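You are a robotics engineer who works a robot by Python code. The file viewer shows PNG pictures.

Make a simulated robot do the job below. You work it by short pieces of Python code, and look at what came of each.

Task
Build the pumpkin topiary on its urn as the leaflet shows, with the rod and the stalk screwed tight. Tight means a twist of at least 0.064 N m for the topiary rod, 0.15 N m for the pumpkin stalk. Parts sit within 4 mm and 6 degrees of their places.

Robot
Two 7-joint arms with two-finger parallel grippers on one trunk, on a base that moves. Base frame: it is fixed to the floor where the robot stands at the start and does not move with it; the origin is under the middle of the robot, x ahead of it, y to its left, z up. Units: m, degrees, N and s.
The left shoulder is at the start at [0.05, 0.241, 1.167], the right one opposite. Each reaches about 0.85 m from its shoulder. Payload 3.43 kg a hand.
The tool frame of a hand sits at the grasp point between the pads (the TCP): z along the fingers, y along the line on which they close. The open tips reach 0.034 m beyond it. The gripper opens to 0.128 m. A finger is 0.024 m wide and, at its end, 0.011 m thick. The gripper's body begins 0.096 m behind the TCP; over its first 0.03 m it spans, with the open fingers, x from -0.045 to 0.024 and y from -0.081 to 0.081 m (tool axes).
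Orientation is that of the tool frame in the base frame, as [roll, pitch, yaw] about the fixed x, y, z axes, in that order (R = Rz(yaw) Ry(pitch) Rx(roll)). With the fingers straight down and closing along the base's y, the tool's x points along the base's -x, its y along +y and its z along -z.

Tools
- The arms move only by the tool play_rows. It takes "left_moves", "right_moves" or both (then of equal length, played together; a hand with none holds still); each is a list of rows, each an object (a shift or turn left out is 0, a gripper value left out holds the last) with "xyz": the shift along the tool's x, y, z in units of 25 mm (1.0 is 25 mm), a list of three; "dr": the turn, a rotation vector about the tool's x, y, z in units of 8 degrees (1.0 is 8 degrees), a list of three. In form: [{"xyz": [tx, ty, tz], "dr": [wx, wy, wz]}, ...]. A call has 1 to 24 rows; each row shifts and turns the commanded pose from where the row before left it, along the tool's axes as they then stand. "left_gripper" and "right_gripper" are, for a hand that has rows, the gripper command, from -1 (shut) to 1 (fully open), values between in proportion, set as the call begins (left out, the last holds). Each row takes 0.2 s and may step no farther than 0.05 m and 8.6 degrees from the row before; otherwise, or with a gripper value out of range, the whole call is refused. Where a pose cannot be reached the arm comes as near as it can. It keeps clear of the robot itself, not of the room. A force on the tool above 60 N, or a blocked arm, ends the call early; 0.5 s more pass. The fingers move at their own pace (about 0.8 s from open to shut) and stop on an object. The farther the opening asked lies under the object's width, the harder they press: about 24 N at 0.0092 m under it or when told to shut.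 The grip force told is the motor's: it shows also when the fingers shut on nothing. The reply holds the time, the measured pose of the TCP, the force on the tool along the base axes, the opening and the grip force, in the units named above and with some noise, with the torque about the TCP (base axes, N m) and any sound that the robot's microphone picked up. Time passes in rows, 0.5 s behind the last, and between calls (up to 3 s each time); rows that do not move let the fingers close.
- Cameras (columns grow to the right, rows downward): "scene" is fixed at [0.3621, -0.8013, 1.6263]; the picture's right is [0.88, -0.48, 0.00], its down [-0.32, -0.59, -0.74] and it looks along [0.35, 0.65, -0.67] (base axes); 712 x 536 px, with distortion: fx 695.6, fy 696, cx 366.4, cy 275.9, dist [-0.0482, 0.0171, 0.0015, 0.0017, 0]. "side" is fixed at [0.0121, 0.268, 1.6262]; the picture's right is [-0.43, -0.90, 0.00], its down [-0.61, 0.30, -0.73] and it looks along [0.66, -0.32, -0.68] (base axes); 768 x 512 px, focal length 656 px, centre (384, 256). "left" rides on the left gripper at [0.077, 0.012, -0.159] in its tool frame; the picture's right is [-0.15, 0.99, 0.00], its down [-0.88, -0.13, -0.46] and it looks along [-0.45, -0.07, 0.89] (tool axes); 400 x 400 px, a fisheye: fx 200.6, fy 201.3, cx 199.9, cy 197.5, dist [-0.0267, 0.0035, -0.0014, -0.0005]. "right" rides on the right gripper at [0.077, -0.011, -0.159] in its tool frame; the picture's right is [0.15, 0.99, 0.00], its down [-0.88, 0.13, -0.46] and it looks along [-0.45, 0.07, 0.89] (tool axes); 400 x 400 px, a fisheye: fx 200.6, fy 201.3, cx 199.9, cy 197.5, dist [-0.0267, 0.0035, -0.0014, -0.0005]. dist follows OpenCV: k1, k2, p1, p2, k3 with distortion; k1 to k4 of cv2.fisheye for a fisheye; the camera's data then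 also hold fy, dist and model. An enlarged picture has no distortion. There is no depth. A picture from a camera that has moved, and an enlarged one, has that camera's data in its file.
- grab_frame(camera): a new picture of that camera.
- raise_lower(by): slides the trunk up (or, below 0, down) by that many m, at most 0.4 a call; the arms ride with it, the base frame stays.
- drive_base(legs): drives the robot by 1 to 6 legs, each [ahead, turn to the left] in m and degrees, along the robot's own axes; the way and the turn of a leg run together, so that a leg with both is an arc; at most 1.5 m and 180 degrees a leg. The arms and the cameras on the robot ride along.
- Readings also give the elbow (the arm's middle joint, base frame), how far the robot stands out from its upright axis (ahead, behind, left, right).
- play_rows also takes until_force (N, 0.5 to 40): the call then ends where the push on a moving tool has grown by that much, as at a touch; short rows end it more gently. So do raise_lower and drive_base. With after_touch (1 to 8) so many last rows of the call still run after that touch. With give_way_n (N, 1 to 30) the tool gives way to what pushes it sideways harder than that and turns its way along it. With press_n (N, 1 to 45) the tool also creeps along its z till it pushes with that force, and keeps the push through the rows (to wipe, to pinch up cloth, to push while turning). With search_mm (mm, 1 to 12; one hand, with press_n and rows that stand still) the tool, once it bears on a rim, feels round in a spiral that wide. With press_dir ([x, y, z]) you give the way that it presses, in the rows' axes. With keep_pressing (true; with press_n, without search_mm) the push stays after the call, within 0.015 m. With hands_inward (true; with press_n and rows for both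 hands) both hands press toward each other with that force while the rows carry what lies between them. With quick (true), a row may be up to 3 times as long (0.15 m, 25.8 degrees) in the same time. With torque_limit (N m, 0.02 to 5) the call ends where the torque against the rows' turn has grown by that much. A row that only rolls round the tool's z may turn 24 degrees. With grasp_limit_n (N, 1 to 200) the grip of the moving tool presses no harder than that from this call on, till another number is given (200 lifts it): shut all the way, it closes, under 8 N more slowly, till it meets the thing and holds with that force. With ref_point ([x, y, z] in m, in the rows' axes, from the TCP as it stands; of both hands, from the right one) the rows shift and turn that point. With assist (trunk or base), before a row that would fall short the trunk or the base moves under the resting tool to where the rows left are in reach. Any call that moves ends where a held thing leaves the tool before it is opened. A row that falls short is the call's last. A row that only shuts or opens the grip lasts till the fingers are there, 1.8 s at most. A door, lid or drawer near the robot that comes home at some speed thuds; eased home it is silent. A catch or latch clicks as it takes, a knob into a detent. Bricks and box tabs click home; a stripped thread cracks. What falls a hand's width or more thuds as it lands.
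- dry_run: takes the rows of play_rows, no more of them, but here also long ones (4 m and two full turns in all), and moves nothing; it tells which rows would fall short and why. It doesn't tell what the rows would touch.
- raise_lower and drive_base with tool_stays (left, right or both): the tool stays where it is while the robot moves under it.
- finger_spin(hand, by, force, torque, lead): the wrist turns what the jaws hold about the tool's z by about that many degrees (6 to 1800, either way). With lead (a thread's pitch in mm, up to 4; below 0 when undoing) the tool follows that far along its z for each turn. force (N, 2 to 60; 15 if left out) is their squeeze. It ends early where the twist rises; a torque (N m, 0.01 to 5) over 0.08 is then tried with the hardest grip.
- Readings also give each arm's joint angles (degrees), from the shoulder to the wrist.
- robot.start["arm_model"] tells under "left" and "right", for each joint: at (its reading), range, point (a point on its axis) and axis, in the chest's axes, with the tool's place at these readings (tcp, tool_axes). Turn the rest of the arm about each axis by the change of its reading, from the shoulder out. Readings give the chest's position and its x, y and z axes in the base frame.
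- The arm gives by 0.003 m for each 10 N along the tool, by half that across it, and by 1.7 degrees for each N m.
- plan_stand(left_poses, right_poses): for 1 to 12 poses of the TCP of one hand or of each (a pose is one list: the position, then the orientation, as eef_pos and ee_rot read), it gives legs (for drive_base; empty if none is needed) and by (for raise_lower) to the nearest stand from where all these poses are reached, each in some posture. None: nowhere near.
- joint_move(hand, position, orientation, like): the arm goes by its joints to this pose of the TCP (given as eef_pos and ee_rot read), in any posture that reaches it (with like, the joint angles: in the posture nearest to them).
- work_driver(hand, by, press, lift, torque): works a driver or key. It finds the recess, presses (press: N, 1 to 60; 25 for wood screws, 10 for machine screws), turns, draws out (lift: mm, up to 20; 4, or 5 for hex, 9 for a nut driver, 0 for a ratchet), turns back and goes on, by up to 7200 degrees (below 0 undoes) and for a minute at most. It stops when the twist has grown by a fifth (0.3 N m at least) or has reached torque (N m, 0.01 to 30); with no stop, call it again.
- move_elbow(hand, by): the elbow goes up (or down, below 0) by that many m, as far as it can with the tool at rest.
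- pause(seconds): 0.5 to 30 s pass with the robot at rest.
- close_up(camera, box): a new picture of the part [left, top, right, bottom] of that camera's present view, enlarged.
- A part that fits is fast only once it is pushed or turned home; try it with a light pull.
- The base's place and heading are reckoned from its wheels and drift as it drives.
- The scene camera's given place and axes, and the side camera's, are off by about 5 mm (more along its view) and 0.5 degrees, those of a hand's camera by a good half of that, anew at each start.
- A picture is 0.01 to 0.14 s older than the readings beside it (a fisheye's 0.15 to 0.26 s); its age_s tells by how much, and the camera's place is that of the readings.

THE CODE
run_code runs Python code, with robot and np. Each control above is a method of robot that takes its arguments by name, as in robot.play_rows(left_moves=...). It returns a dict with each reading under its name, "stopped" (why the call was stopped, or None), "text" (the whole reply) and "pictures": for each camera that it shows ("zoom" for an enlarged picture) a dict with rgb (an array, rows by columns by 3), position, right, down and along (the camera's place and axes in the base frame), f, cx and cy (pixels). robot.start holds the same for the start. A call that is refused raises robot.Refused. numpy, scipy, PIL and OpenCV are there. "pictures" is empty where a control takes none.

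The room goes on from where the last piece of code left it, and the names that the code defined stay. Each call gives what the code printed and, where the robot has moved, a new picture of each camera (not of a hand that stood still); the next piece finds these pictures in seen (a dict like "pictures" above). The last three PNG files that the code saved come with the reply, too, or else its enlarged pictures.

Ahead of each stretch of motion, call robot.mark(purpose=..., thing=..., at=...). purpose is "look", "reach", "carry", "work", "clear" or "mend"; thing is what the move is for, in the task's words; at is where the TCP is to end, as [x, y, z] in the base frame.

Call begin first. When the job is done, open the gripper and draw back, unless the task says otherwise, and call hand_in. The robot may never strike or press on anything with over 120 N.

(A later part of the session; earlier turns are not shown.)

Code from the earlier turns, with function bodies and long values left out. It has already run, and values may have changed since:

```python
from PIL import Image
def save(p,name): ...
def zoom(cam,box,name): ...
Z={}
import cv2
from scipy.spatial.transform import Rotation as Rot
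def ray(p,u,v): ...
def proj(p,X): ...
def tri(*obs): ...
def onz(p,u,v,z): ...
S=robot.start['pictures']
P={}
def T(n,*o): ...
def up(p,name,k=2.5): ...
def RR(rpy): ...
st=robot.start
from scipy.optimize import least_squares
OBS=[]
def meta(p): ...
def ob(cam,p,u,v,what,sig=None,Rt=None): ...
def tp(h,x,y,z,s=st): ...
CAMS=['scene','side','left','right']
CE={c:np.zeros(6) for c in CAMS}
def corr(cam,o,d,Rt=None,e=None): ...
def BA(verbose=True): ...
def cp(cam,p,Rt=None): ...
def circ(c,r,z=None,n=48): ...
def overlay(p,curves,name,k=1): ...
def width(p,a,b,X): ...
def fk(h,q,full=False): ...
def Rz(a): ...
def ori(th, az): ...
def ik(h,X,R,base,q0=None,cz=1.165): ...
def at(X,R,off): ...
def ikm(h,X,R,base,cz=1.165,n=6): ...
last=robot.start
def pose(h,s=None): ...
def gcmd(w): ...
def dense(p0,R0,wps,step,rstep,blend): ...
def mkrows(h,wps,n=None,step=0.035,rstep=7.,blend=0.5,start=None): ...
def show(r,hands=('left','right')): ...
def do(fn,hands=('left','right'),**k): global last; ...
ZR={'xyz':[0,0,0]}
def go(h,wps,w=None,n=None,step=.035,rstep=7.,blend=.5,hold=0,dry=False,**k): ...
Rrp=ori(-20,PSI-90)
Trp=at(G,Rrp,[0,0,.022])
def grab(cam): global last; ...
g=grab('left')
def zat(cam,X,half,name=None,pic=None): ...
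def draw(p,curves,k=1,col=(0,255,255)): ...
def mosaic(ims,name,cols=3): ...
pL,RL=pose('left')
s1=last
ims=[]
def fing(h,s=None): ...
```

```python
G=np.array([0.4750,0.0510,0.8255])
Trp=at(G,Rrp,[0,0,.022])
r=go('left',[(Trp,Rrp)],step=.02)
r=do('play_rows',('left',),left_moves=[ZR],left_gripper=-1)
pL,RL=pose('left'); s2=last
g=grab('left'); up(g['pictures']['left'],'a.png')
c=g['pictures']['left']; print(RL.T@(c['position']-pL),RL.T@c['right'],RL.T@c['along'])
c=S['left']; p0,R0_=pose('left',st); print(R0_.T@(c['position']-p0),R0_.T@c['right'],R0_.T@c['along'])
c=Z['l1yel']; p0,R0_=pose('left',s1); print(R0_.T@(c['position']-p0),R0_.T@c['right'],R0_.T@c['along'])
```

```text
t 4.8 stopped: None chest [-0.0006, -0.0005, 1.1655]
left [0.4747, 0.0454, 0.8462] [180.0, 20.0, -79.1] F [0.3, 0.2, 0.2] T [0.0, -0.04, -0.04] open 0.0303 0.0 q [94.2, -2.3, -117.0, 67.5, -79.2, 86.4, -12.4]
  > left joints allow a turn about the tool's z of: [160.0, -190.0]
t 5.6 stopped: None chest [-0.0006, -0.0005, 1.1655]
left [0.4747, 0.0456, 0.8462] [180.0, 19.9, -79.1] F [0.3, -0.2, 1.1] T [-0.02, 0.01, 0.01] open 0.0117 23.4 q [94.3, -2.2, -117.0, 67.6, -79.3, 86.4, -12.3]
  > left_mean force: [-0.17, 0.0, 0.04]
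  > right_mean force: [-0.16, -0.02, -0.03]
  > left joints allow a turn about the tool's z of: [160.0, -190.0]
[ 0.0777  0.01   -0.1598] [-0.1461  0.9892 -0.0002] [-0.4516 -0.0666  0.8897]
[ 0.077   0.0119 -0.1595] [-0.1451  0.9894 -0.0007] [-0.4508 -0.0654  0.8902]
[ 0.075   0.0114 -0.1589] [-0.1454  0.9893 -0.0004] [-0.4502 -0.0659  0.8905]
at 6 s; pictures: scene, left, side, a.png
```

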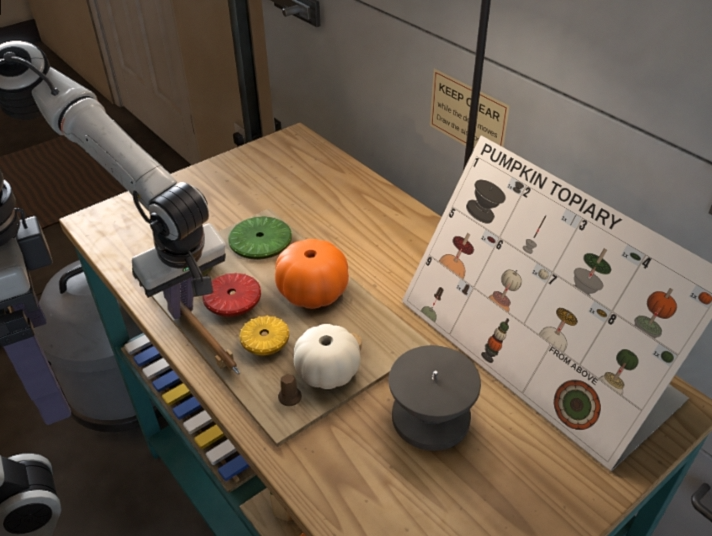

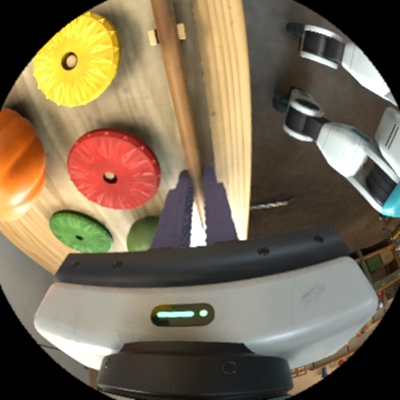

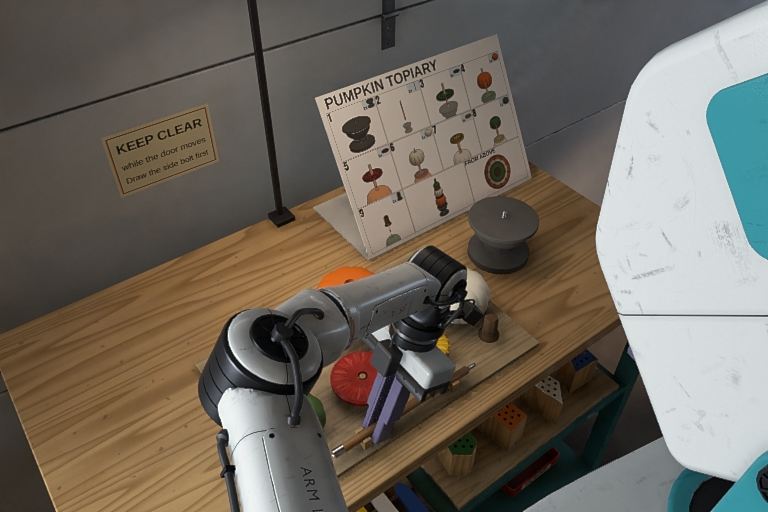

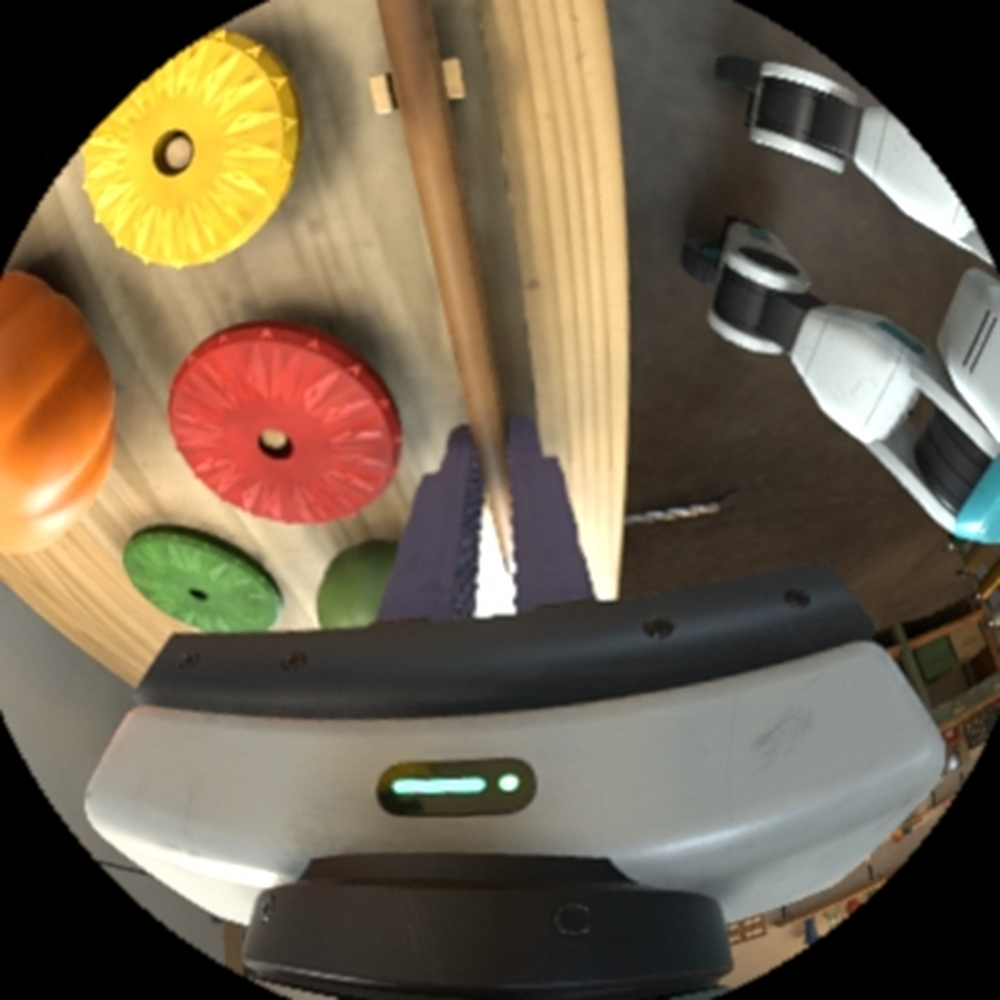

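```python
print(g['pictures']['left']['position'],seen['left']['position'])
for i in range(4):
    g=grab('left'); c=g['pictures']['left']; print(g['taken'],c['position'],c['along'],RL.T@(c['position']-pL))
print(g['text'])
ims=[]
for n in['yel','red','gw','rod_sock']:
    Z['l2'+n]=zat('left',P[n],25); q=cp('left',Z['l2'+n],RL)
    print(n,proj(q,P[n]),Z['l2'+n]['position'],Z['l2'+n]['f'])
    ims.append(draw(q,[P[n]]+([circ(P[n],.0075)] if n[:3]!='rod' else fing('left'))))
Z['l2f']=zat('left',tp('left',0,0,.02,last),33)
ims.append(draw(cp('left',Z['l2f'],RL),fing('left')));ims.append(draw(Z['l2f'],fing('left')))
mosaic(ims,'a.png')
Z['f6']=zat('side',tp('left',0,0,.02,last),55);Z['f7']=zat('scene',tp('left',0,0,.02,last),45)
mosaic([draw(cp('side',Z['f6']),fing('left')+[P['rod_sock']]),draw(cp('scene',Z['f7']),fing('left'))],'b.png')
```

```text
[ 0.489  -0.0814  0.97  ] [ 0.489  -0.0814  0.97  ]
 [ 0.489  -0.0814  0.97  ] [-0.0722  0.7269 -0.6829] [ 0.0777  0.01   -0.1598]
 [ 0.489  -0.0814  0.97  ] [-0.0722  0.7269 -0.6829] [ 0.0777  0.01   -0.1598]
 [ 0.489  -0.0814  0.97  ] [-0.0722  0.7269 -0.6829] [ 0.0777  0.01   -0.1598]
 [ 0.489  -0.0814  0.97  ] [-0.0722  0.7269 -0.6829] [ 0.0777  0.01   -0.1598]
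taken
yel [314.3398 310.6561] [ 0.489  -0.0814  0.97  ] 273.6
red [214.2236 218.7962] [ 0.489  -0.0814  0.97  ] 1220.9
gw [239.3037 181.7098] [ 0.489  -0.0814  0.97  ] 928.3
rod_sock [192.3495 195.0328] [ 0.489  -0.0814  0.97  ] 1492.2
at 6 s; pictures: a.png, b.png
```

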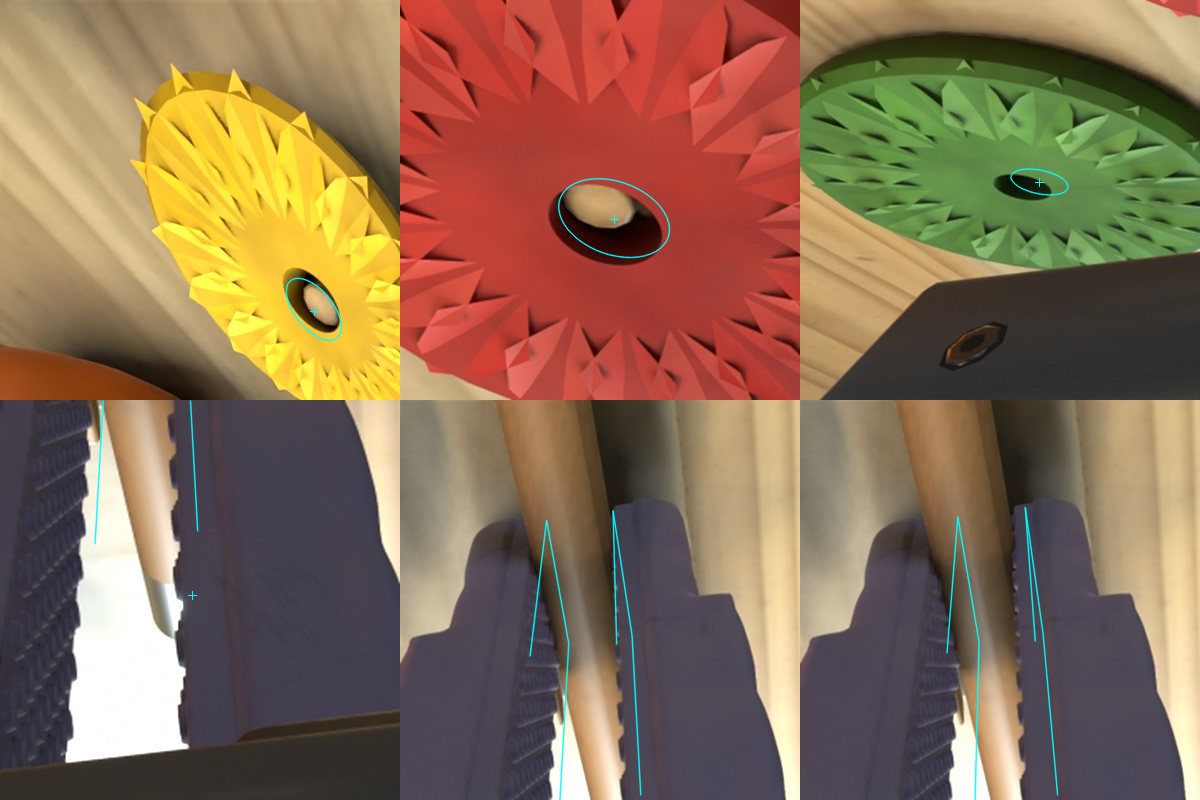

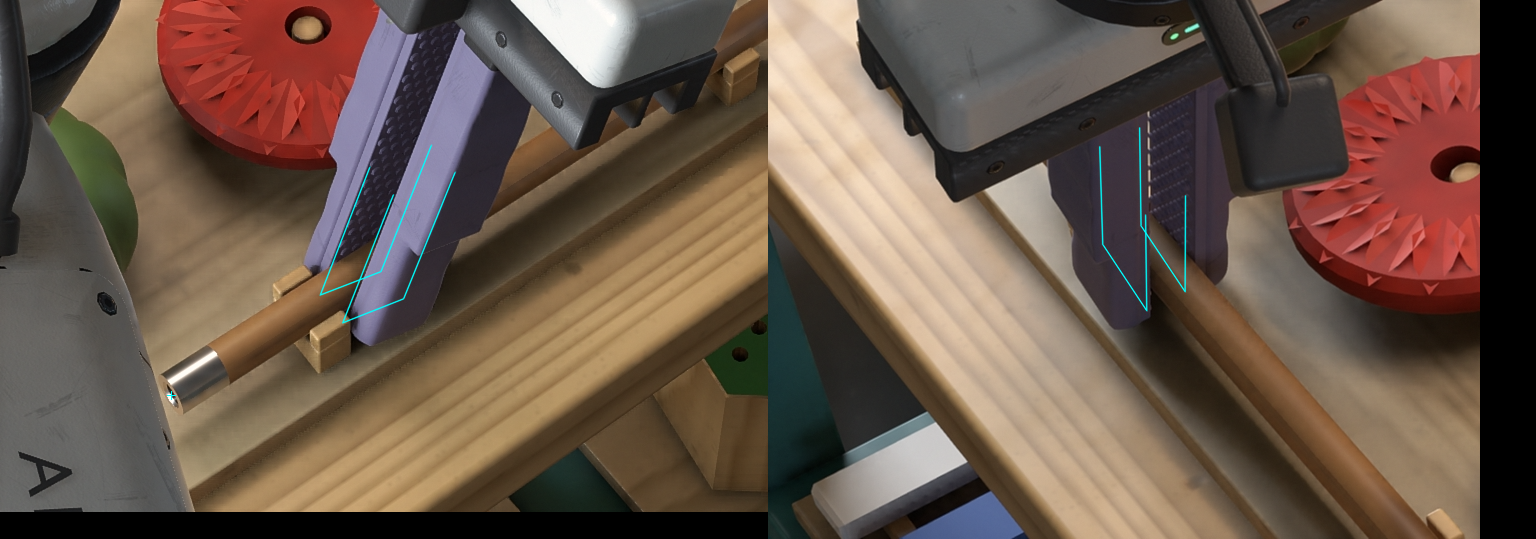

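```python
def mount(h):
    s=1 if h=='left' else -1
    r=np.array([-s*0.1457,0.9893,0]);r/=np.linalg.norm(r)
    a=np.array([-0.451,-s*0.0664,0.890]);a-=r*(a@r);a/=np.linalg.norm(a)
    return np.array([0.077,s*0.0114,-0.159]),np.stack([r,np.cross(a,r),a],1)
def campose(h,c):
    t,M=mount(h); C=np.stack([c['right'],c['down'],c['along']],1)
    R=Rot.from_matrix(C@M.T).as_matrix(); return np.array(c['position'])-R@t,R
def pose(h,s=None):
    return campose(h,robot.grab_frame(camera=h)['pictures'][h])
def tpp(pr,x,y,z): return pr[0]+pr[1]@np.array([x,y,z])
def fing(h):
    pr=pose(h); w=last[h+'_opening']/2
    return [np.array([tpp(pr,x,sy*w,z) for x,z in[(-.012,-.02),(-.012,.034),(.012,.034),(.012,-.02)]]) for sy in(-1,1)]
OBS[:]=[o for o in OBS if isinstance(o['what'],str)]
pl0=campose('left',S['left']);pr0=campose('right',S['right']);pl1=campose('left',Z['l1yel']);pl2=campose('left',Z['l2yel'])
ob('side',Z['f1'],352,381,tpp(pl0,0,-.0645,.034),0.0012)
ob('scene',Z['f2'],395,443,tpp(pl0,0,-.074,.034),0.0015)
ob('scene',Z['f3'],305,441,tpp(pr0,0,-.074,.034),0.0015)
ob('side',Z['f4'],320,260,tpp(pl1,0,-.0157,.034),0.001)
ob('scene',Z['f5'],1196-768,250,tpp(pl1,0,-.0157,.034),0.001)
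for n,u,v in[('yel',312,301),('red',206,222),('gw',223,186)]: ob('left',Z['l2'+n],u,v,n,.0015,pl2[1])
BA()
mosaic([draw(cp('left',Z['l2f'],RL),fing('left')),draw(Z['l2f'],fing('left'))],'a.png')
print(pl2[0],Rot.from_matrix(pl2[1]).as_euler('xyz',degrees=True))
```

```text
scene [ 0.0001  0.001  -0.0043] [-0.1612 -0.0875  0.5171]
side [ 0.0003 -0.0008 -0.003 ] [-0.4     0.0553  0.3575]
left [-0.0018  0.0038 -0.0015] [0.3135 0.2274 0.2392]
right [-0.0016 -0.0009  0.    ] [ 0.0591 -0.0918  0.0233]
boardB [ 0.5124 -0.2519  0.8085] [0.0016 0.0015 0.0026]
boardC [0.427  0.2008 0.806 ] [0.0009 0.0014 0.002 ]
boardD [ 0.7999 -0.198   0.8077] [0.0015 0.0013 0.0019]
gp [0.5281 0.1484 0.8623] [0.0008 0.0007 0.0013]
gw [0.6588 0.1715 0.8212] [0.0008 0.0009 0.0012]
orange [0.6865 0.0003 0.8932] [0.0009 0.0008 0.0012]
red [0.5579 0.0371 0.8343] [0.0006 0.0007 0.0011]
rod_sh [ 0.508  -0.1129  0.8264] [0.0007 0.0007 0.0012]
rod_sock [0.4598 0.1243 0.8261] [0.0005 0.0007 0.0011]
rod_tip [ 0.5094 -0.1273  0.8269] [0.0008 0.0008 0.0012]
stalk [ 0.5636 -0.1877  0.849 ] [0.0009 0.0009 0.0014]
stud_base [ 0.729  -0.3128  0.8876] [0.0014 0.0013 0.0018]
stud_top [ 0.7291 -0.312   0.9013] [0.0014 0.0013 0.0017]
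white [ 0.6336 -0.1702  0.8765] [0.001  0.001  0.0014]
yel [ 0.5723 -0.0751  0.8334] [0.0008 0.0007 0.0012]
[0.5 0.7 0.1 0.2 0.6 0.3 1.7 1.6 1.9 0.6 0.8 0.6 1.1 0.8 0.  0.  0.2 0.3 1.9 1.3 1.2 0.9 0.7 0.6 0.3 0.3 0.1 0.1 1.2 1.2 0.8 2.7 0.1 3.3 1.  0.7 0.8
 1.  2.  0.  4.  1.9 4.7 2.2 2.7 2.5 0.2 1.  0.4 1.7 0.7 3.4 1.5 4. ]
[0.4763 0.0451 0.8468] [179.9871  19.9362 -79.1255]
at 6 s; pictures: a.png
```

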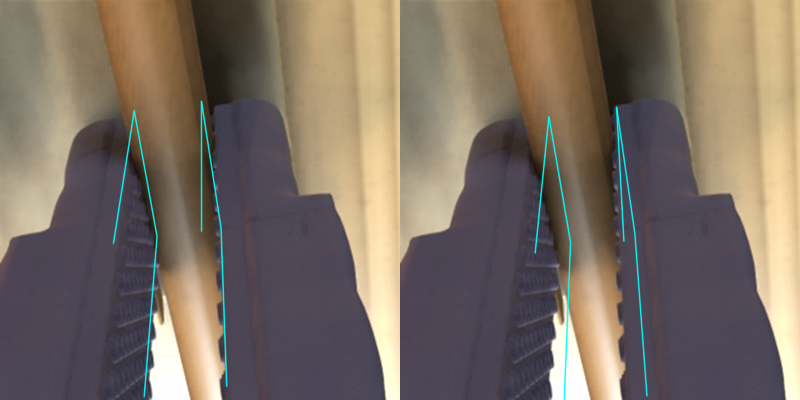

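```python
a=[];b=[]
for i in range(4):
    r=robot.pause(seconds=0.5); pr=pose('left'); a.append(r['left_eef_pos']); b.append(pr[0])
    q=r['left_joint angles']; x,_=fk('left',q)
    print(r['clock'],r['left_eef_pos'],r['left_ee_rot'],pr[0],Rot.from_matrix(pr[1]).as_euler('xyz',degrees=True),x+r['chest position'],r['right_eef_pos'],pose('right')[0])
last=r
print(np.mean(a,0),np.mean(b,0))
z=zat('left',P['red'],25); mosaic([draw(cp('left',z,RL),[circ(P['red'],.0075)]),draw(cp('left',Z['l2red'],RL),[circ(P['red'],.0075)])],'a.png')
```

```text
6.1 [0.4747, 0.0456, 0.8462] [180.0, 19.9, -79.1] [0.4763 0.0451 0.8468] [179.987   19.9359 -79.1354] [0.4751 0.0448 0.845 ] [0.2879, -0.2356, 1.1089] [ 0.2883 -0.2351  1.1062]
6.6 [0.4747, 0.0456, 0.8462] [180.0, 19.9, -79.1] [0.4763 0.0451 0.8468] [179.9848  19.9362 -79.141 ] [0.4755 0.045  0.845 ] [0.2879, -0.2356, 1.1089] [ 0.2883 -0.2351  1.1062]
7.1 [0.4747, 0.0456, 0.8462] [180.0, 19.9, -79.1] [0.4762 0.0451 0.8468] [179.9868  19.9357 -79.1453] [0.4755 0.045  0.845 ] [0.2879, -0.2356, 1.1089] [ 0.2883 -0.2351  1.1062]
7.7 [0.4747, 0.0456, 0.8462] [180.0, 19.9, -79.1] [0.4762 0.0451 0.8468] [179.9867  19.9355 -79.1522] [0.4755 0.045  0.845 ] [0.2879, -0.2356, 1.1089] [ 0.2883 -0.2351  1.1062]
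[0.4747 0.0456 0.8462] [0.4763 0.0451 0.8468]
at 8 s; pictures: scene, side, a.png
```

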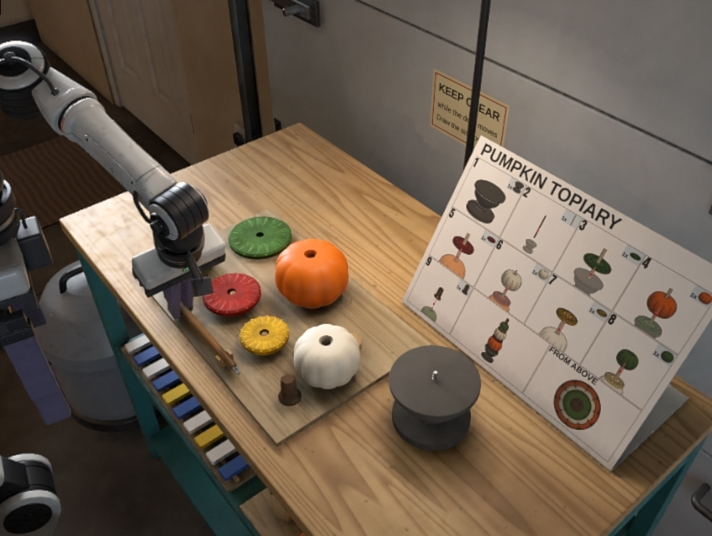

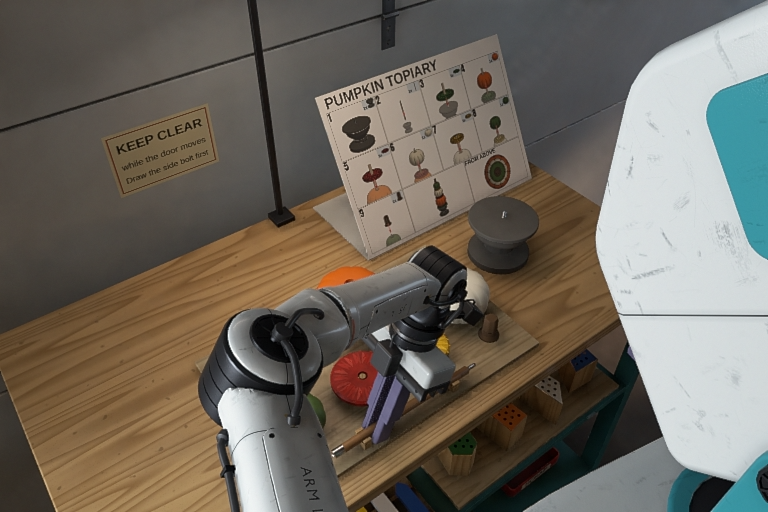

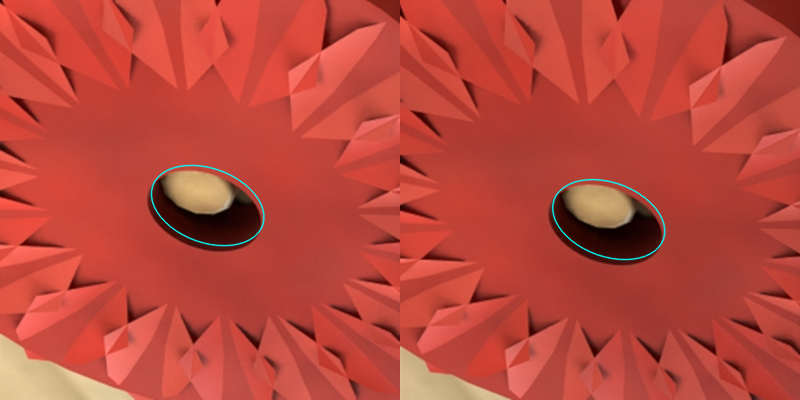

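```python
def pose(h):
    p,R=campose(h,robot.grab_frame(camera=h)['pictures'][h])
    p2=np.array(last[h+'_eef_pos']);R2=RR(last[h+'_ee_rot'])
    if np.linalg.norm(p-p2)>.007: return p,R
    return (p+p2)/2,Rot.from_matrix([R,R2]).mean().as_matrix()
def toolpic(h,p):
    # the picture with its camera placed in the tool frame
    t,M=mount(h); q=dict(p); q['position']=t; q['right'],q['down'],q['along']=M.T; return q
def BA(verbose=True):
    names=sorted({o['what'] for o in OBS if isinstance(o['what'],str)})
    keyf=lambda o: tuple(np.round(o['o'],3)) if (o['Rt'] is not None and not o.get('tool')) else None
    keys=sorted({keyf(o) for o in OBS}-{None}); n0=24+3*len(names)
    x0=np.concatenate([CE[c] for c in CAMS]+[P[n] for n in names]+[np.zeros(6*len(keys))])
    def res(x):
        r=[]
        for i,c in enumerate(CAMS):
            e=x[6*i:6*i+6]; k=1 if i<2 else .55
            r+=list(e[:3]/(0.004*k))+list(e[3:]/(np.radians(.35)*k))
        for o in OBS:
            i=CAMS.index(o['cam']); oo,d=corr(o['cam'],o['o'],o['d'],o['Rt'],x[6*i:6*i+6])
            if keyf(o): oo,d=corr(None,oo,d,None,x[n0+6*keys.index(keyf(o)):][:6])
            X=x[24+3*names.index(o['what']):][:3] if isinstance(o['what'],str) else o['what']
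            v=(X-oo)/np.linalg.norm(X-oo); r+=list((v-d)/o['sig'])
        r+=list((x[n0:].reshape(-1,6)/[.001,.001,.001,.001,.001,.001]).ravel())
        return np.array(r)
    s=least_squares(res,x0,x_scale=0.003)
    cov=np.linalg.inv(s.jac.T@s.jac)
    for i,c in enumerate(CAMS):
        CE[c]=s.x[6*i:6*i+6]; print(c,CE[c][:3],np.degrees(CE[c][3:]))
    for i,n in enumerate(names):
        P[n]=s.x[24+3*i:27+3*i]
        if verbose: print(n,P[n],np.sqrt(np.diag(cov)[24+3*i:27+3*i]))
    print(np.round(np.linalg.norm(s.fun[24:24+3*len(OBS)].reshape(-1,3),axis=1),1)); print(s.x[n0:].reshape(-1,6))
q=toolpic('left',Z['l2f']); uv=proj(q,[0,0,.02])
ob('left',q,uv[0]-9,uv[1]-2,np.array([0,0,.02]),.0015,np.eye(3)); OBS[-1]['tool']=True
BA()
pL,RL=pose('left')
rod_t_sock=RL.T@(P['rod_sock']-pL); rod_t_tip=RL.T@(P['rod_tip']-pL); print(rod_t_sock,rod_t_tip)
go('left',[(pL+[0,0,.05],RL),(np.array([.45,0.0,1.06]),ori(70,-60))],dry=True)
```

```text
scene [-0.0002 -0.0004 -0.0035] [-0.1481 -0.039   0.4247]
side [-0.0001 -0.0013 -0.0025] [-0.2911  0.0217  0.3162]
left [-0.0002  0.0026 -0.0004] [ 0.2233 -0.085   0.2852]
right [-0.0014 -0.0008  0.0001] [ 0.0522 -0.0718  0.0271]
boardB [ 0.5132 -0.2521  0.8068] [0.0017 0.0015 0.0027]
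boardC [0.4277 0.2014 0.8054] [0.001  0.0015 0.0021]
boardD [ 0.801  -0.1983  0.8062] [0.0015 0.0013 0.0019]
gp [0.5289 0.1488 0.8617] [0.0009 0.0008 0.0013]
gw [0.6602 0.1721 0.8202] [0.0009 0.001  0.0012]
orange [ 0.688  -0.0002  0.8922] [0.001  0.0009 0.0011]
red [0.5587 0.0374 0.8333] [0.0007 0.0008 0.0011]
rod_sh [ 0.5085 -0.113   0.8255] [0.0008 0.0008 0.0012]
rod_sock [0.4605 0.125  0.8257] [0.0007 0.0008 0.0011]
rod_tip [ 0.5099 -0.1271  0.8258] [0.0008 0.0008 0.0012]
stalk [ 0.5641 -0.1877  0.8479] [0.001  0.001  0.0014]
stud_base [ 0.7298 -0.3134  0.8863] [0.0014 0.0013 0.0018]
stud_top [ 0.7299 -0.3126  0.9   ] [0.0014 0.0013 0.0017]
white [ 0.6343 -0.1703  0.8755] [0.0011 0.001  0.0014]
yel [ 0.5729 -0.0745  0.8322] [0.0008 0.0007 0.0012]
[0.6 0.7 0.1 0.2 0.5 0.3 1.7 1.5 1.5 0.4 0.7 0.4 0.9 0.5 0.  0.  0.3 0.3 1.1 0.7 1.2 0.6 0.7 0.6 0.2 0.2 0.2 0.1 1.1 0.7 0.7 2.5 0.1 3.2 0.8 0.5 0.7
 0.9 1.9 0.1 2.4 1.2 3.1 1.2 2.  2.5 0.2 0.6 0.5 1.2 0.9 1.7 1.1 2.3 0.2]
[[ 0.0003 -0.0002 -0.     -0.0001 -0.0001 -0.    ]
 [-0.0005  0.0009  0.0002  0.0001  0.0002  0.0011]
 [ 0.0003  0.0014 -0.0008 -0.0005  0.0002  0.0014]
 [-0.0004 -0.0005  0.0012  0.0009  0.0001 -0.0029]]
[-0.0691 -0.0003  0.0471] [ 0.1724 -0.0013 -0.0405]
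16 every row is in reach
at 8 s; pictures: scene, side
```

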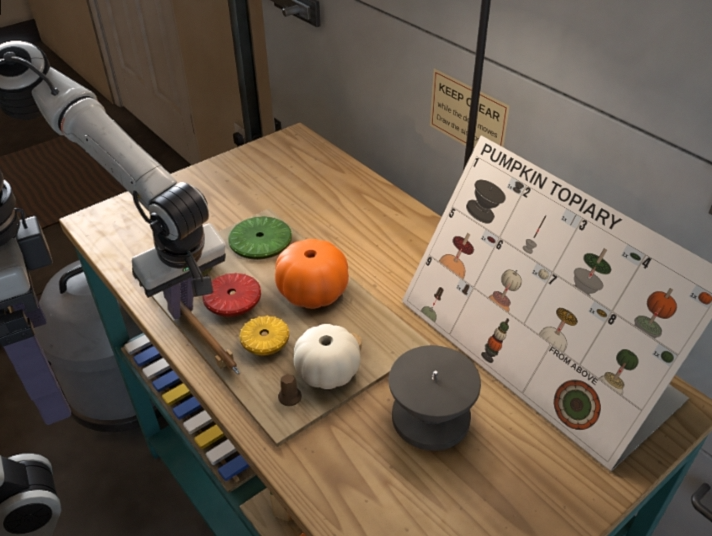

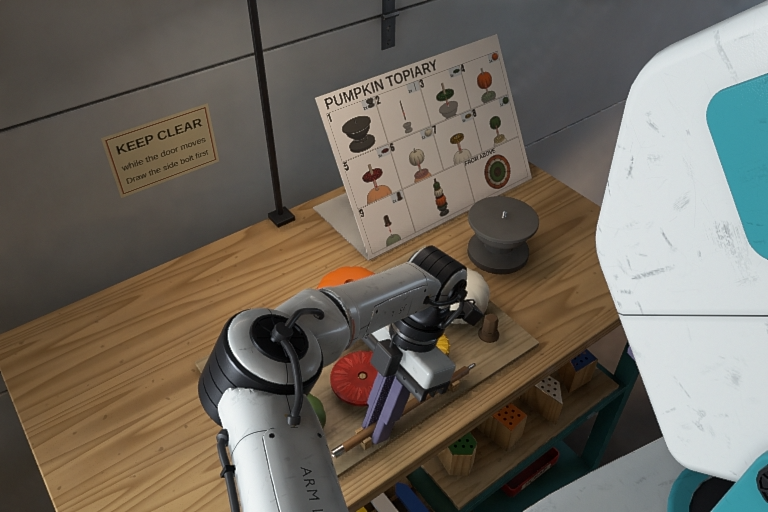

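```python
robot.mark(purpose='carry',thing='topiary rod',at=[0.715,-0.298,0.98])
r=go('left',[(pL+[0,0,.05],RL),(np.array([.49,-0.06,1.06]),ori(70,-56))],step=.03)
```

```text
t 9.2 stopped: stopped in row 7 (left hand): the held thing left the tool; the commanded pose is now the measured one chest [-0.0009, 0.0004, 1.1674]
left [0.4795, 0.0115, 0.9453] [-175.7, -7.3, -73.3] F [0.5, 0.2, 0.7] T [0.0, -0.02, -0.02] open 0.0 18.5 q [104.9, 16.1, -106.8, 91.6, -80.0, 69.9, 0.0]
  > left joints allow a turn about the tool's z of: [170.0, -190.0]
  > heard: thud
  > stopped in row 7 (left hand): the held thing left the tool; the commanded pose is now the measured one
at 9 s; pictures: scene, left, side
```

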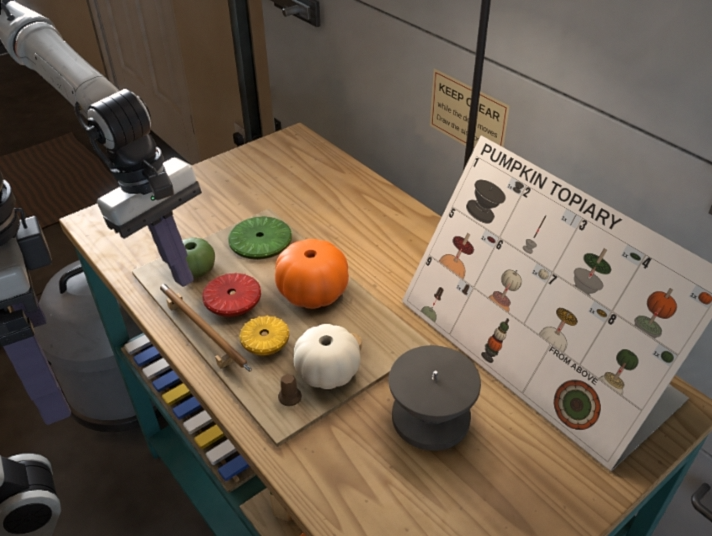

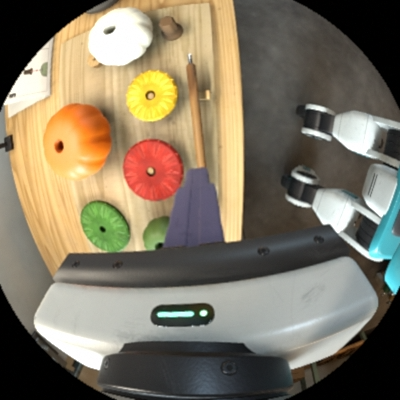

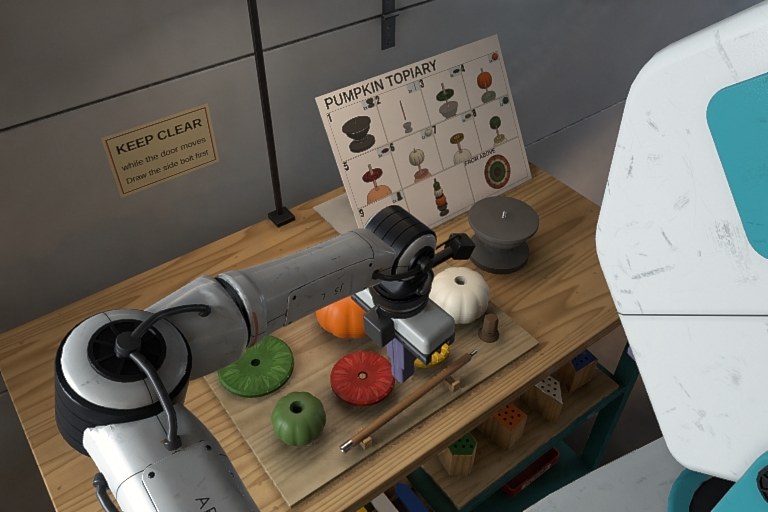

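```python
Z['m_si']=zoom('side',[325,335,495,465],'a.png')
Z['m_sc']=zoom('scene',[140,265,320,415],'b.png')
Z['m_l1']=zoom('left',[150,40,230,120],'x.png');Z['m_l2']=zoom('left',[160,110,240,190],'x.png');Z['m_l3']=zoom('left',[150,155,250,255],'x.png')
mosaic([Z['m_l1']['rgb'],Z['m_l2']['rgb'],Z['m_l3']['rgb']],'c.png')
import os; os.remove('x.png')
```

```text
at 9 s; pictures: a.png, b.png, c.png
```

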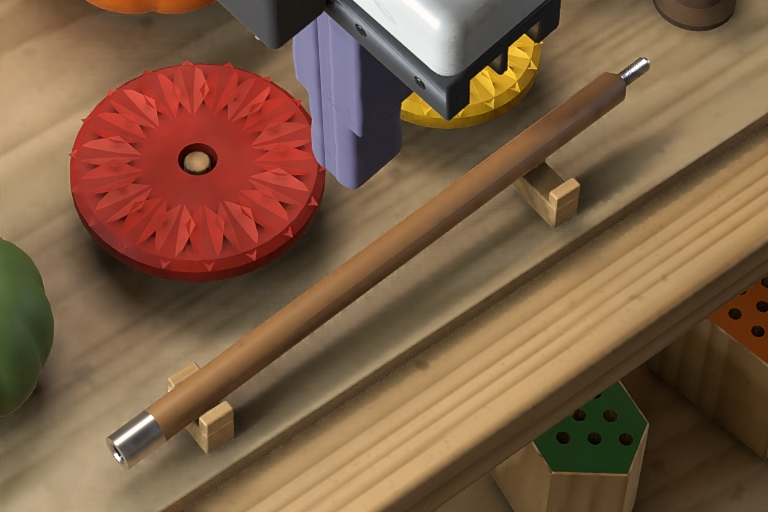

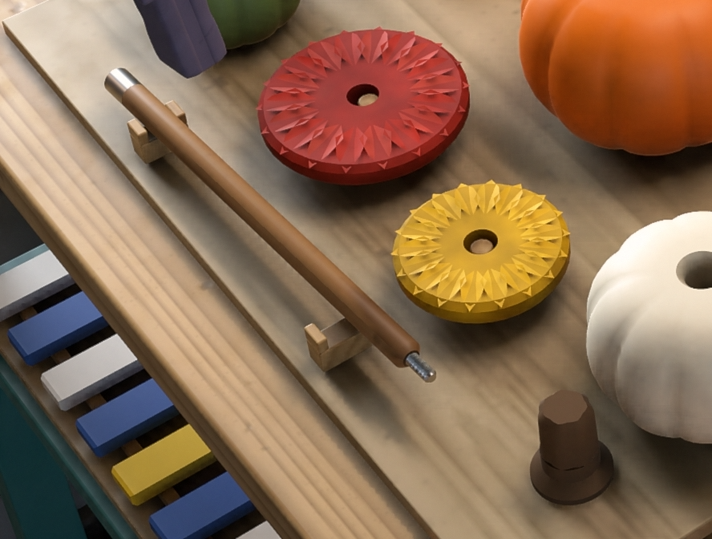

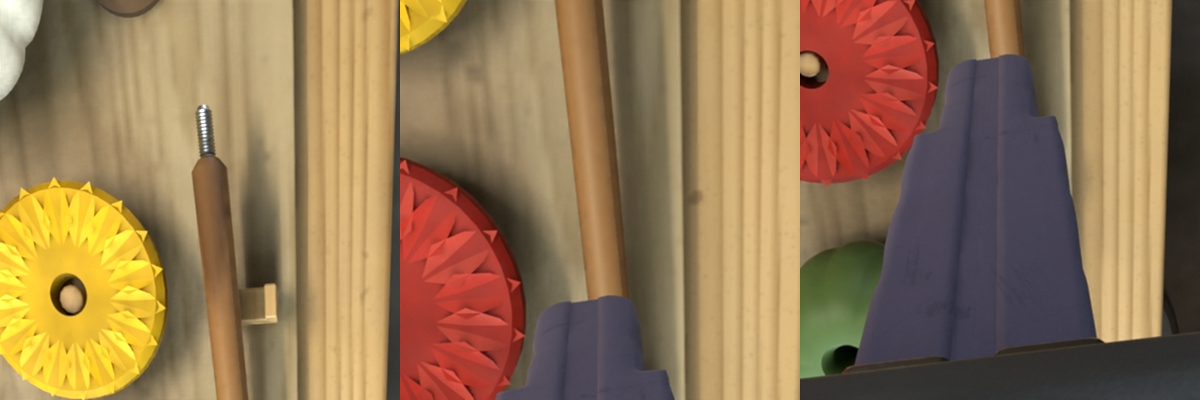

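```python
pL,RL=pose('left')
a=cp('side',Z['m_si']);b=cp('scene',Z['m_sc']);c=cp('left',Z['m_l1'],RL)
tip,e=tri((a,647,63),(b,431,376),(c,204,106));print(tip,e)
print(tri((a,647,63),(b,431,376)))
sock,e=tri((a,117,455),(b,115,77));print(sock,e, np.linalg.norm(tip-sock))
print(proj(c,P['yel']))
rd=(tip-sock)/np.linalg.norm(tip-sock); az=np.degrees(np.arctan2(rd[1],rd[0])); el=np.degrees(np.arcsin(rd[2])); print(az,el)
c2=cp('left',Z['m_l2'],RL); print(onz(c2,193,150,.831),onz(c2,178,10,.832))
n=np.array([-rd[1],rd[0],0])
for s in(.1,.115,.125,.135):
    G=sock+rd*s
    print(s,G,[round(min(np.linalg.norm((G+rd*k+n*.0225-P[w])[:2]) for k in np.linspace(-.02,.012,9))-rr,4) for w,rr in(('red',.0485),('yel',.0385))])
```

```text
[ 0.5253 -0.1423  0.8391] [0.0052, 0.0014, 0.006]
(array([ 0.5249, -0.1383,  0.8358]), [0.0004, 0.0004])
[0.4621 0.1115 0.8251] [0.0004, 0.0004] 0.2619774203075147
[ 77.1476 318.5064]
-76.01472297553951 3.0510364373752057
[ 0.4984 -0.0292  0.831 ] [ 0.5081 -0.066   0.832 ]
0.1 [0.4862 0.0146 0.8305] [np.float64(0.0049), np.float64(0.0651)]
0.115 [0.4898 0.0001 0.8313] [np.float64(0.0049), np.float64(0.0515)]
0.125 [ 0.4922 -0.0096  0.8318] [np.float64(0.0058), np.float64(0.0427)]
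0.135 [ 0.4946 -0.0193  0.8323] [np.float64(0.0084), np.float64(0.0342)]
at 9 s; pictures: none, as the robot has not moved
```

```python
print(meta(Z['m_l1']))
r=do('pause',('left',),seconds=0.6)
pL,RL=pose('left')
Z['m_si']=zoom('side',[325,335,495,465],'a.png')
Z['m_sc']=zoom('scene',[140,265,320,415],'b.png')
def zm(cam,box): return robot.close_up(camera=cam,box=box)['pictures']['zoom']
Z['m_l1']=zm('left',[150,40,230,120]);Z['m_l2']=zm('left',[140,110,220,190])
print(meta(Z['m_l1']))
tip=np.array([ 0.5249, -0.1383,  0.8358])
mosaic([draw(cp('left',Z[k],RL),[np.array([sock,tip]),circ(P['yel'],.0075),circ(P['red'],.0075)]) for k in('m_l1','m_l2')],'c.png')
```

```text
{'position': array([ 0.4741, -0.049 ,  1.1131]), 'right': array([-0.9837, -0.1538, -0.0935]), 'down': array([-0.177 ,  0.9214,  0.3459]), 'along': array([ 0.033 ,  0.3569, -0.9336]), 'f': 618.6, 'cx': 242.2, 'cy': 652.0, 'age_s': 0.199}
t 9.8 stopped: None chest [-0.0008, 0.0002, 1.1674]
left [0.4796, 0.0111, 0.9452] [-175.9, -7.2, -73.3] F [-0.2, 0.6, 0.9] T [-0.03, -0.03, -0.02] open 0.0 18.2 q [104.9, 16.0, -106.8, 91.4, -79.9, 70.1, -0.1]
  > left_mean force: [0.44, 0.05, -0.12]
  > right_mean force: [-0.16, -0.38, 0.09]
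{'position': array([ 0.4744, -0.0482,  1.1117]), 'right': array([-0.9839, -0.1547, -0.0891]), 'down': array([-0.1763,  0.9209,  0.3476]), 'along': array([ 0.0282,  0.3578, -0.9334]), 'f': 618.6, 'cx': 242.2, 'cy': 652.0, 'age_s': 0.199}
at 10 s; pictures: scene, side, a.png, b.png, c.png
```

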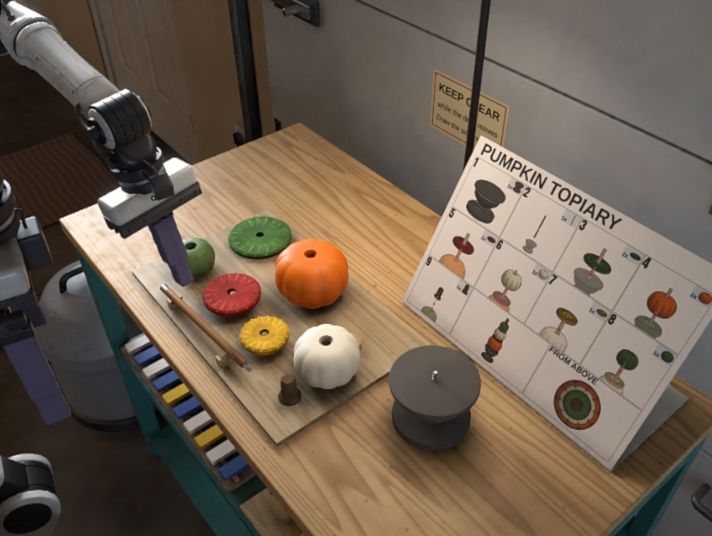

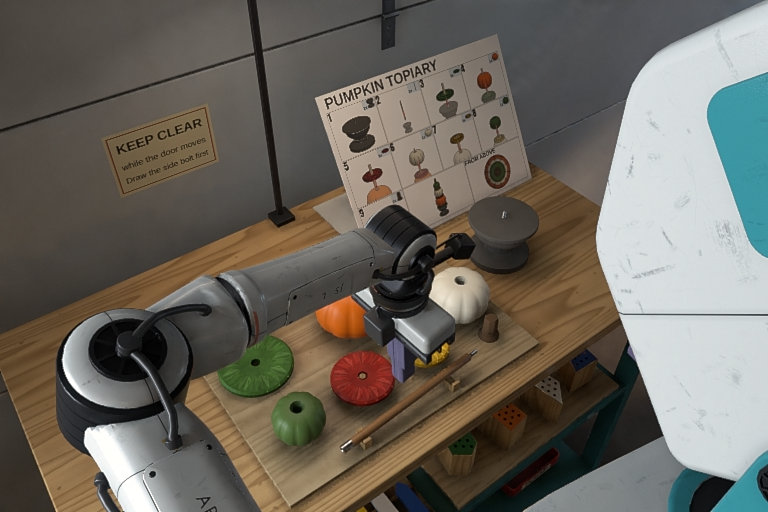

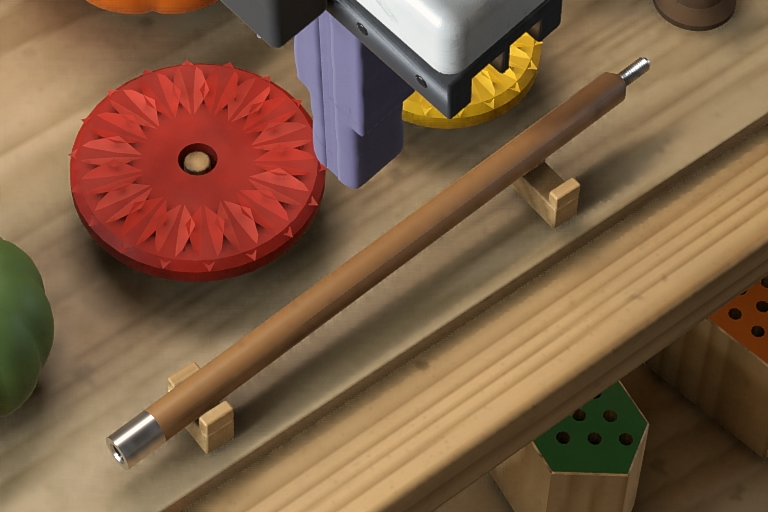

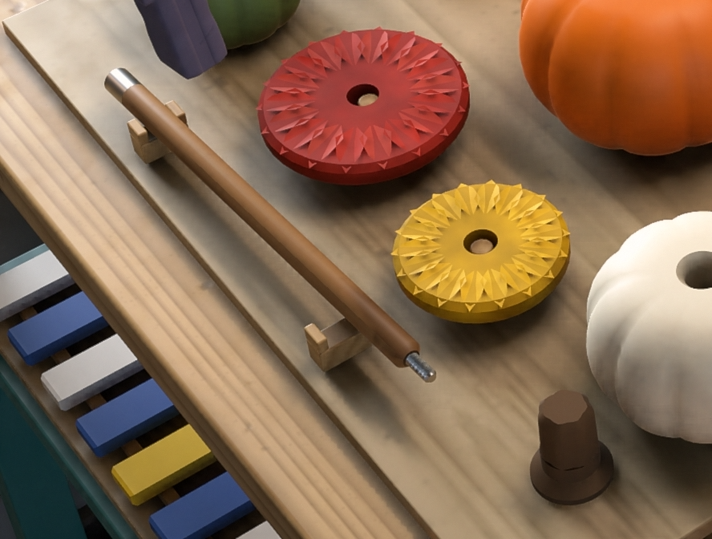

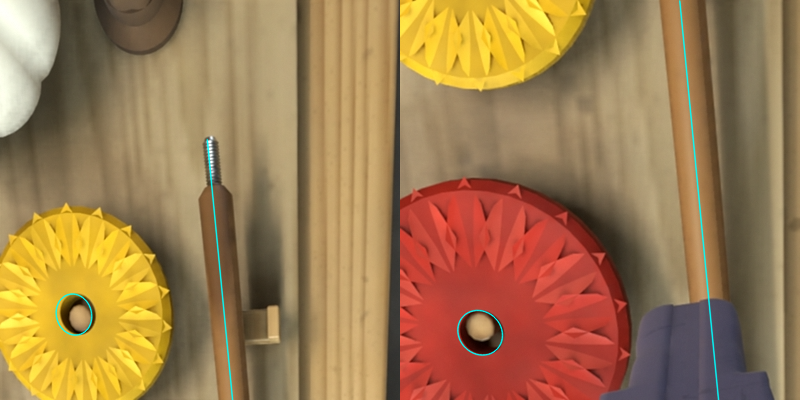

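```python
rd=(tip-sock)/np.linalg.norm(tip-sock); az=np.degrees(np.arctan2(rd[1],rd[0])); el=np.degrees(np.arcsin(rd[2]))
Rrp=ori(-20+el,az); G=sock+rd*.128
Trp=at(G,Rrp,[0,0,.0155]); print(G,Trp,az,el)
robot.mark(purpose='mend',thing='topiary rod',at=Trp.tolist())
r=go('left',[(Trp+[0,0,.05],Rrp),(Trp+[0,0,.033],Rrp)],w=.023,step=.022,blend=.3,hold=1)
print(pose('left')[0])
r=go('left',[(Trp,Rrp)],step=.012,until_force=4)
if r['stopped'] is None:
    r=do('play_rows',('left',),left_moves=[ZR,ZR],left_gripper=-1)
    pL,RL=pose('left'); rod_t_sock=RL.T@(sock-pL); rod_t_tip=RL.T@(tip-pL); print(rod_t_sock,rod_t_tip)
    i0=zm('side',[325,325,495,465]); j0=zm('left',[130,90,270,260])
    r=go('left',[(pL+[0,0,.02],RL)],step=.012,hold=4)
    i1=zm('side',[325,325,495,465]); j1=zm('left',[130,90,270,260])
    pr=pose('left')
    mosaic([i0['rgb'],draw(cp('side',i1),[np.array([tpp(pr,*rod_t_sock),tpp(pr,*rod_t_tip)])])],'a.png'); mosaic([j0['rgb'],j1['rgb']],'b.png')
```

```text
[ 0.4933 -0.0125  0.8304] [ 0.4944 -0.017   0.8452] -75.8819500626909 2.3715052667132333
t 11.4 stopped: None chest [-0.0008, 0.0003, 1.1674]
left [0.4947, -0.0167, 0.879] [-179.9, 17.2, -75.7] F [-0.6, -0.1, -0.4] T [0.02, -0.01, 0.02] open 0.0227 0.2 q [94.3, -12.4, -113.8, 50.8, -75.3, 90.4, -15.4]
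  > left joints allow a turn about the tool's z of: [150.0, -190.0]
[ 0.4942 -0.0167  0.8795]
t 13.2 stopped: None chest [-0.0009, 0.0002, 1.1675]
left [0.4952, -0.0163, 0.8458] [-179.9, 17.8, -75.7] F [-0.5, 0.5, 0.7] T [0.04, 0.02, 0.03] open 0.023 0.3 q [90.0, -14.5, -115.8, 46.9, -77.0, 88.5, -16.4]
  > left joints allow a turn about the tool's z of: [150.0, -190.0]
t 13.9 stopped: None chest [-0.0008, 0.0002, 1.1674]
left [0.495, -0.0165, 0.8457] [-179.9, 17.8, -76.1] F [-1.0, 0.2, -0.1] T [0.02, 0.01, 0.05] open 0.0115 24.0 q [90.1, -14.4, -115.8, 47.0, -77.1, 88.5, -16.6]
  > left_mean force: [-0.53, -0.29, 0.49]
  > right_mean force: [-0.05, -0.05, -0.02]
  > left joints allow a turn about the tool's z of: [150.0, -190.0]
[-0.1203  0.0006  0.06  ] [ 0.1218 -0.0004 -0.0289]
t 15.4 stopped: None chest [-0.0008, 0.0002, 1.1674]
left [0.4953, -0.0161, 0.8631] [-179.9, 17.8, -76.1] F [0.3, -0.4, -0.1] T [0.0, -0.01, 0.03] open 0.0115 23.9 q [92.3, -13.7, -114.6, 48.8, -76.3, 90.0, -16.2]
  > left_mean force: [-0.18, 0.05, -0.37]
  > right_mean force: [0.43, -0.21, -0.07]
  > left joints allow a turn about the tool's z of: [150.0, -190.0]
at 15 s; pictures: scene, left, side, a.png, b.png
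```

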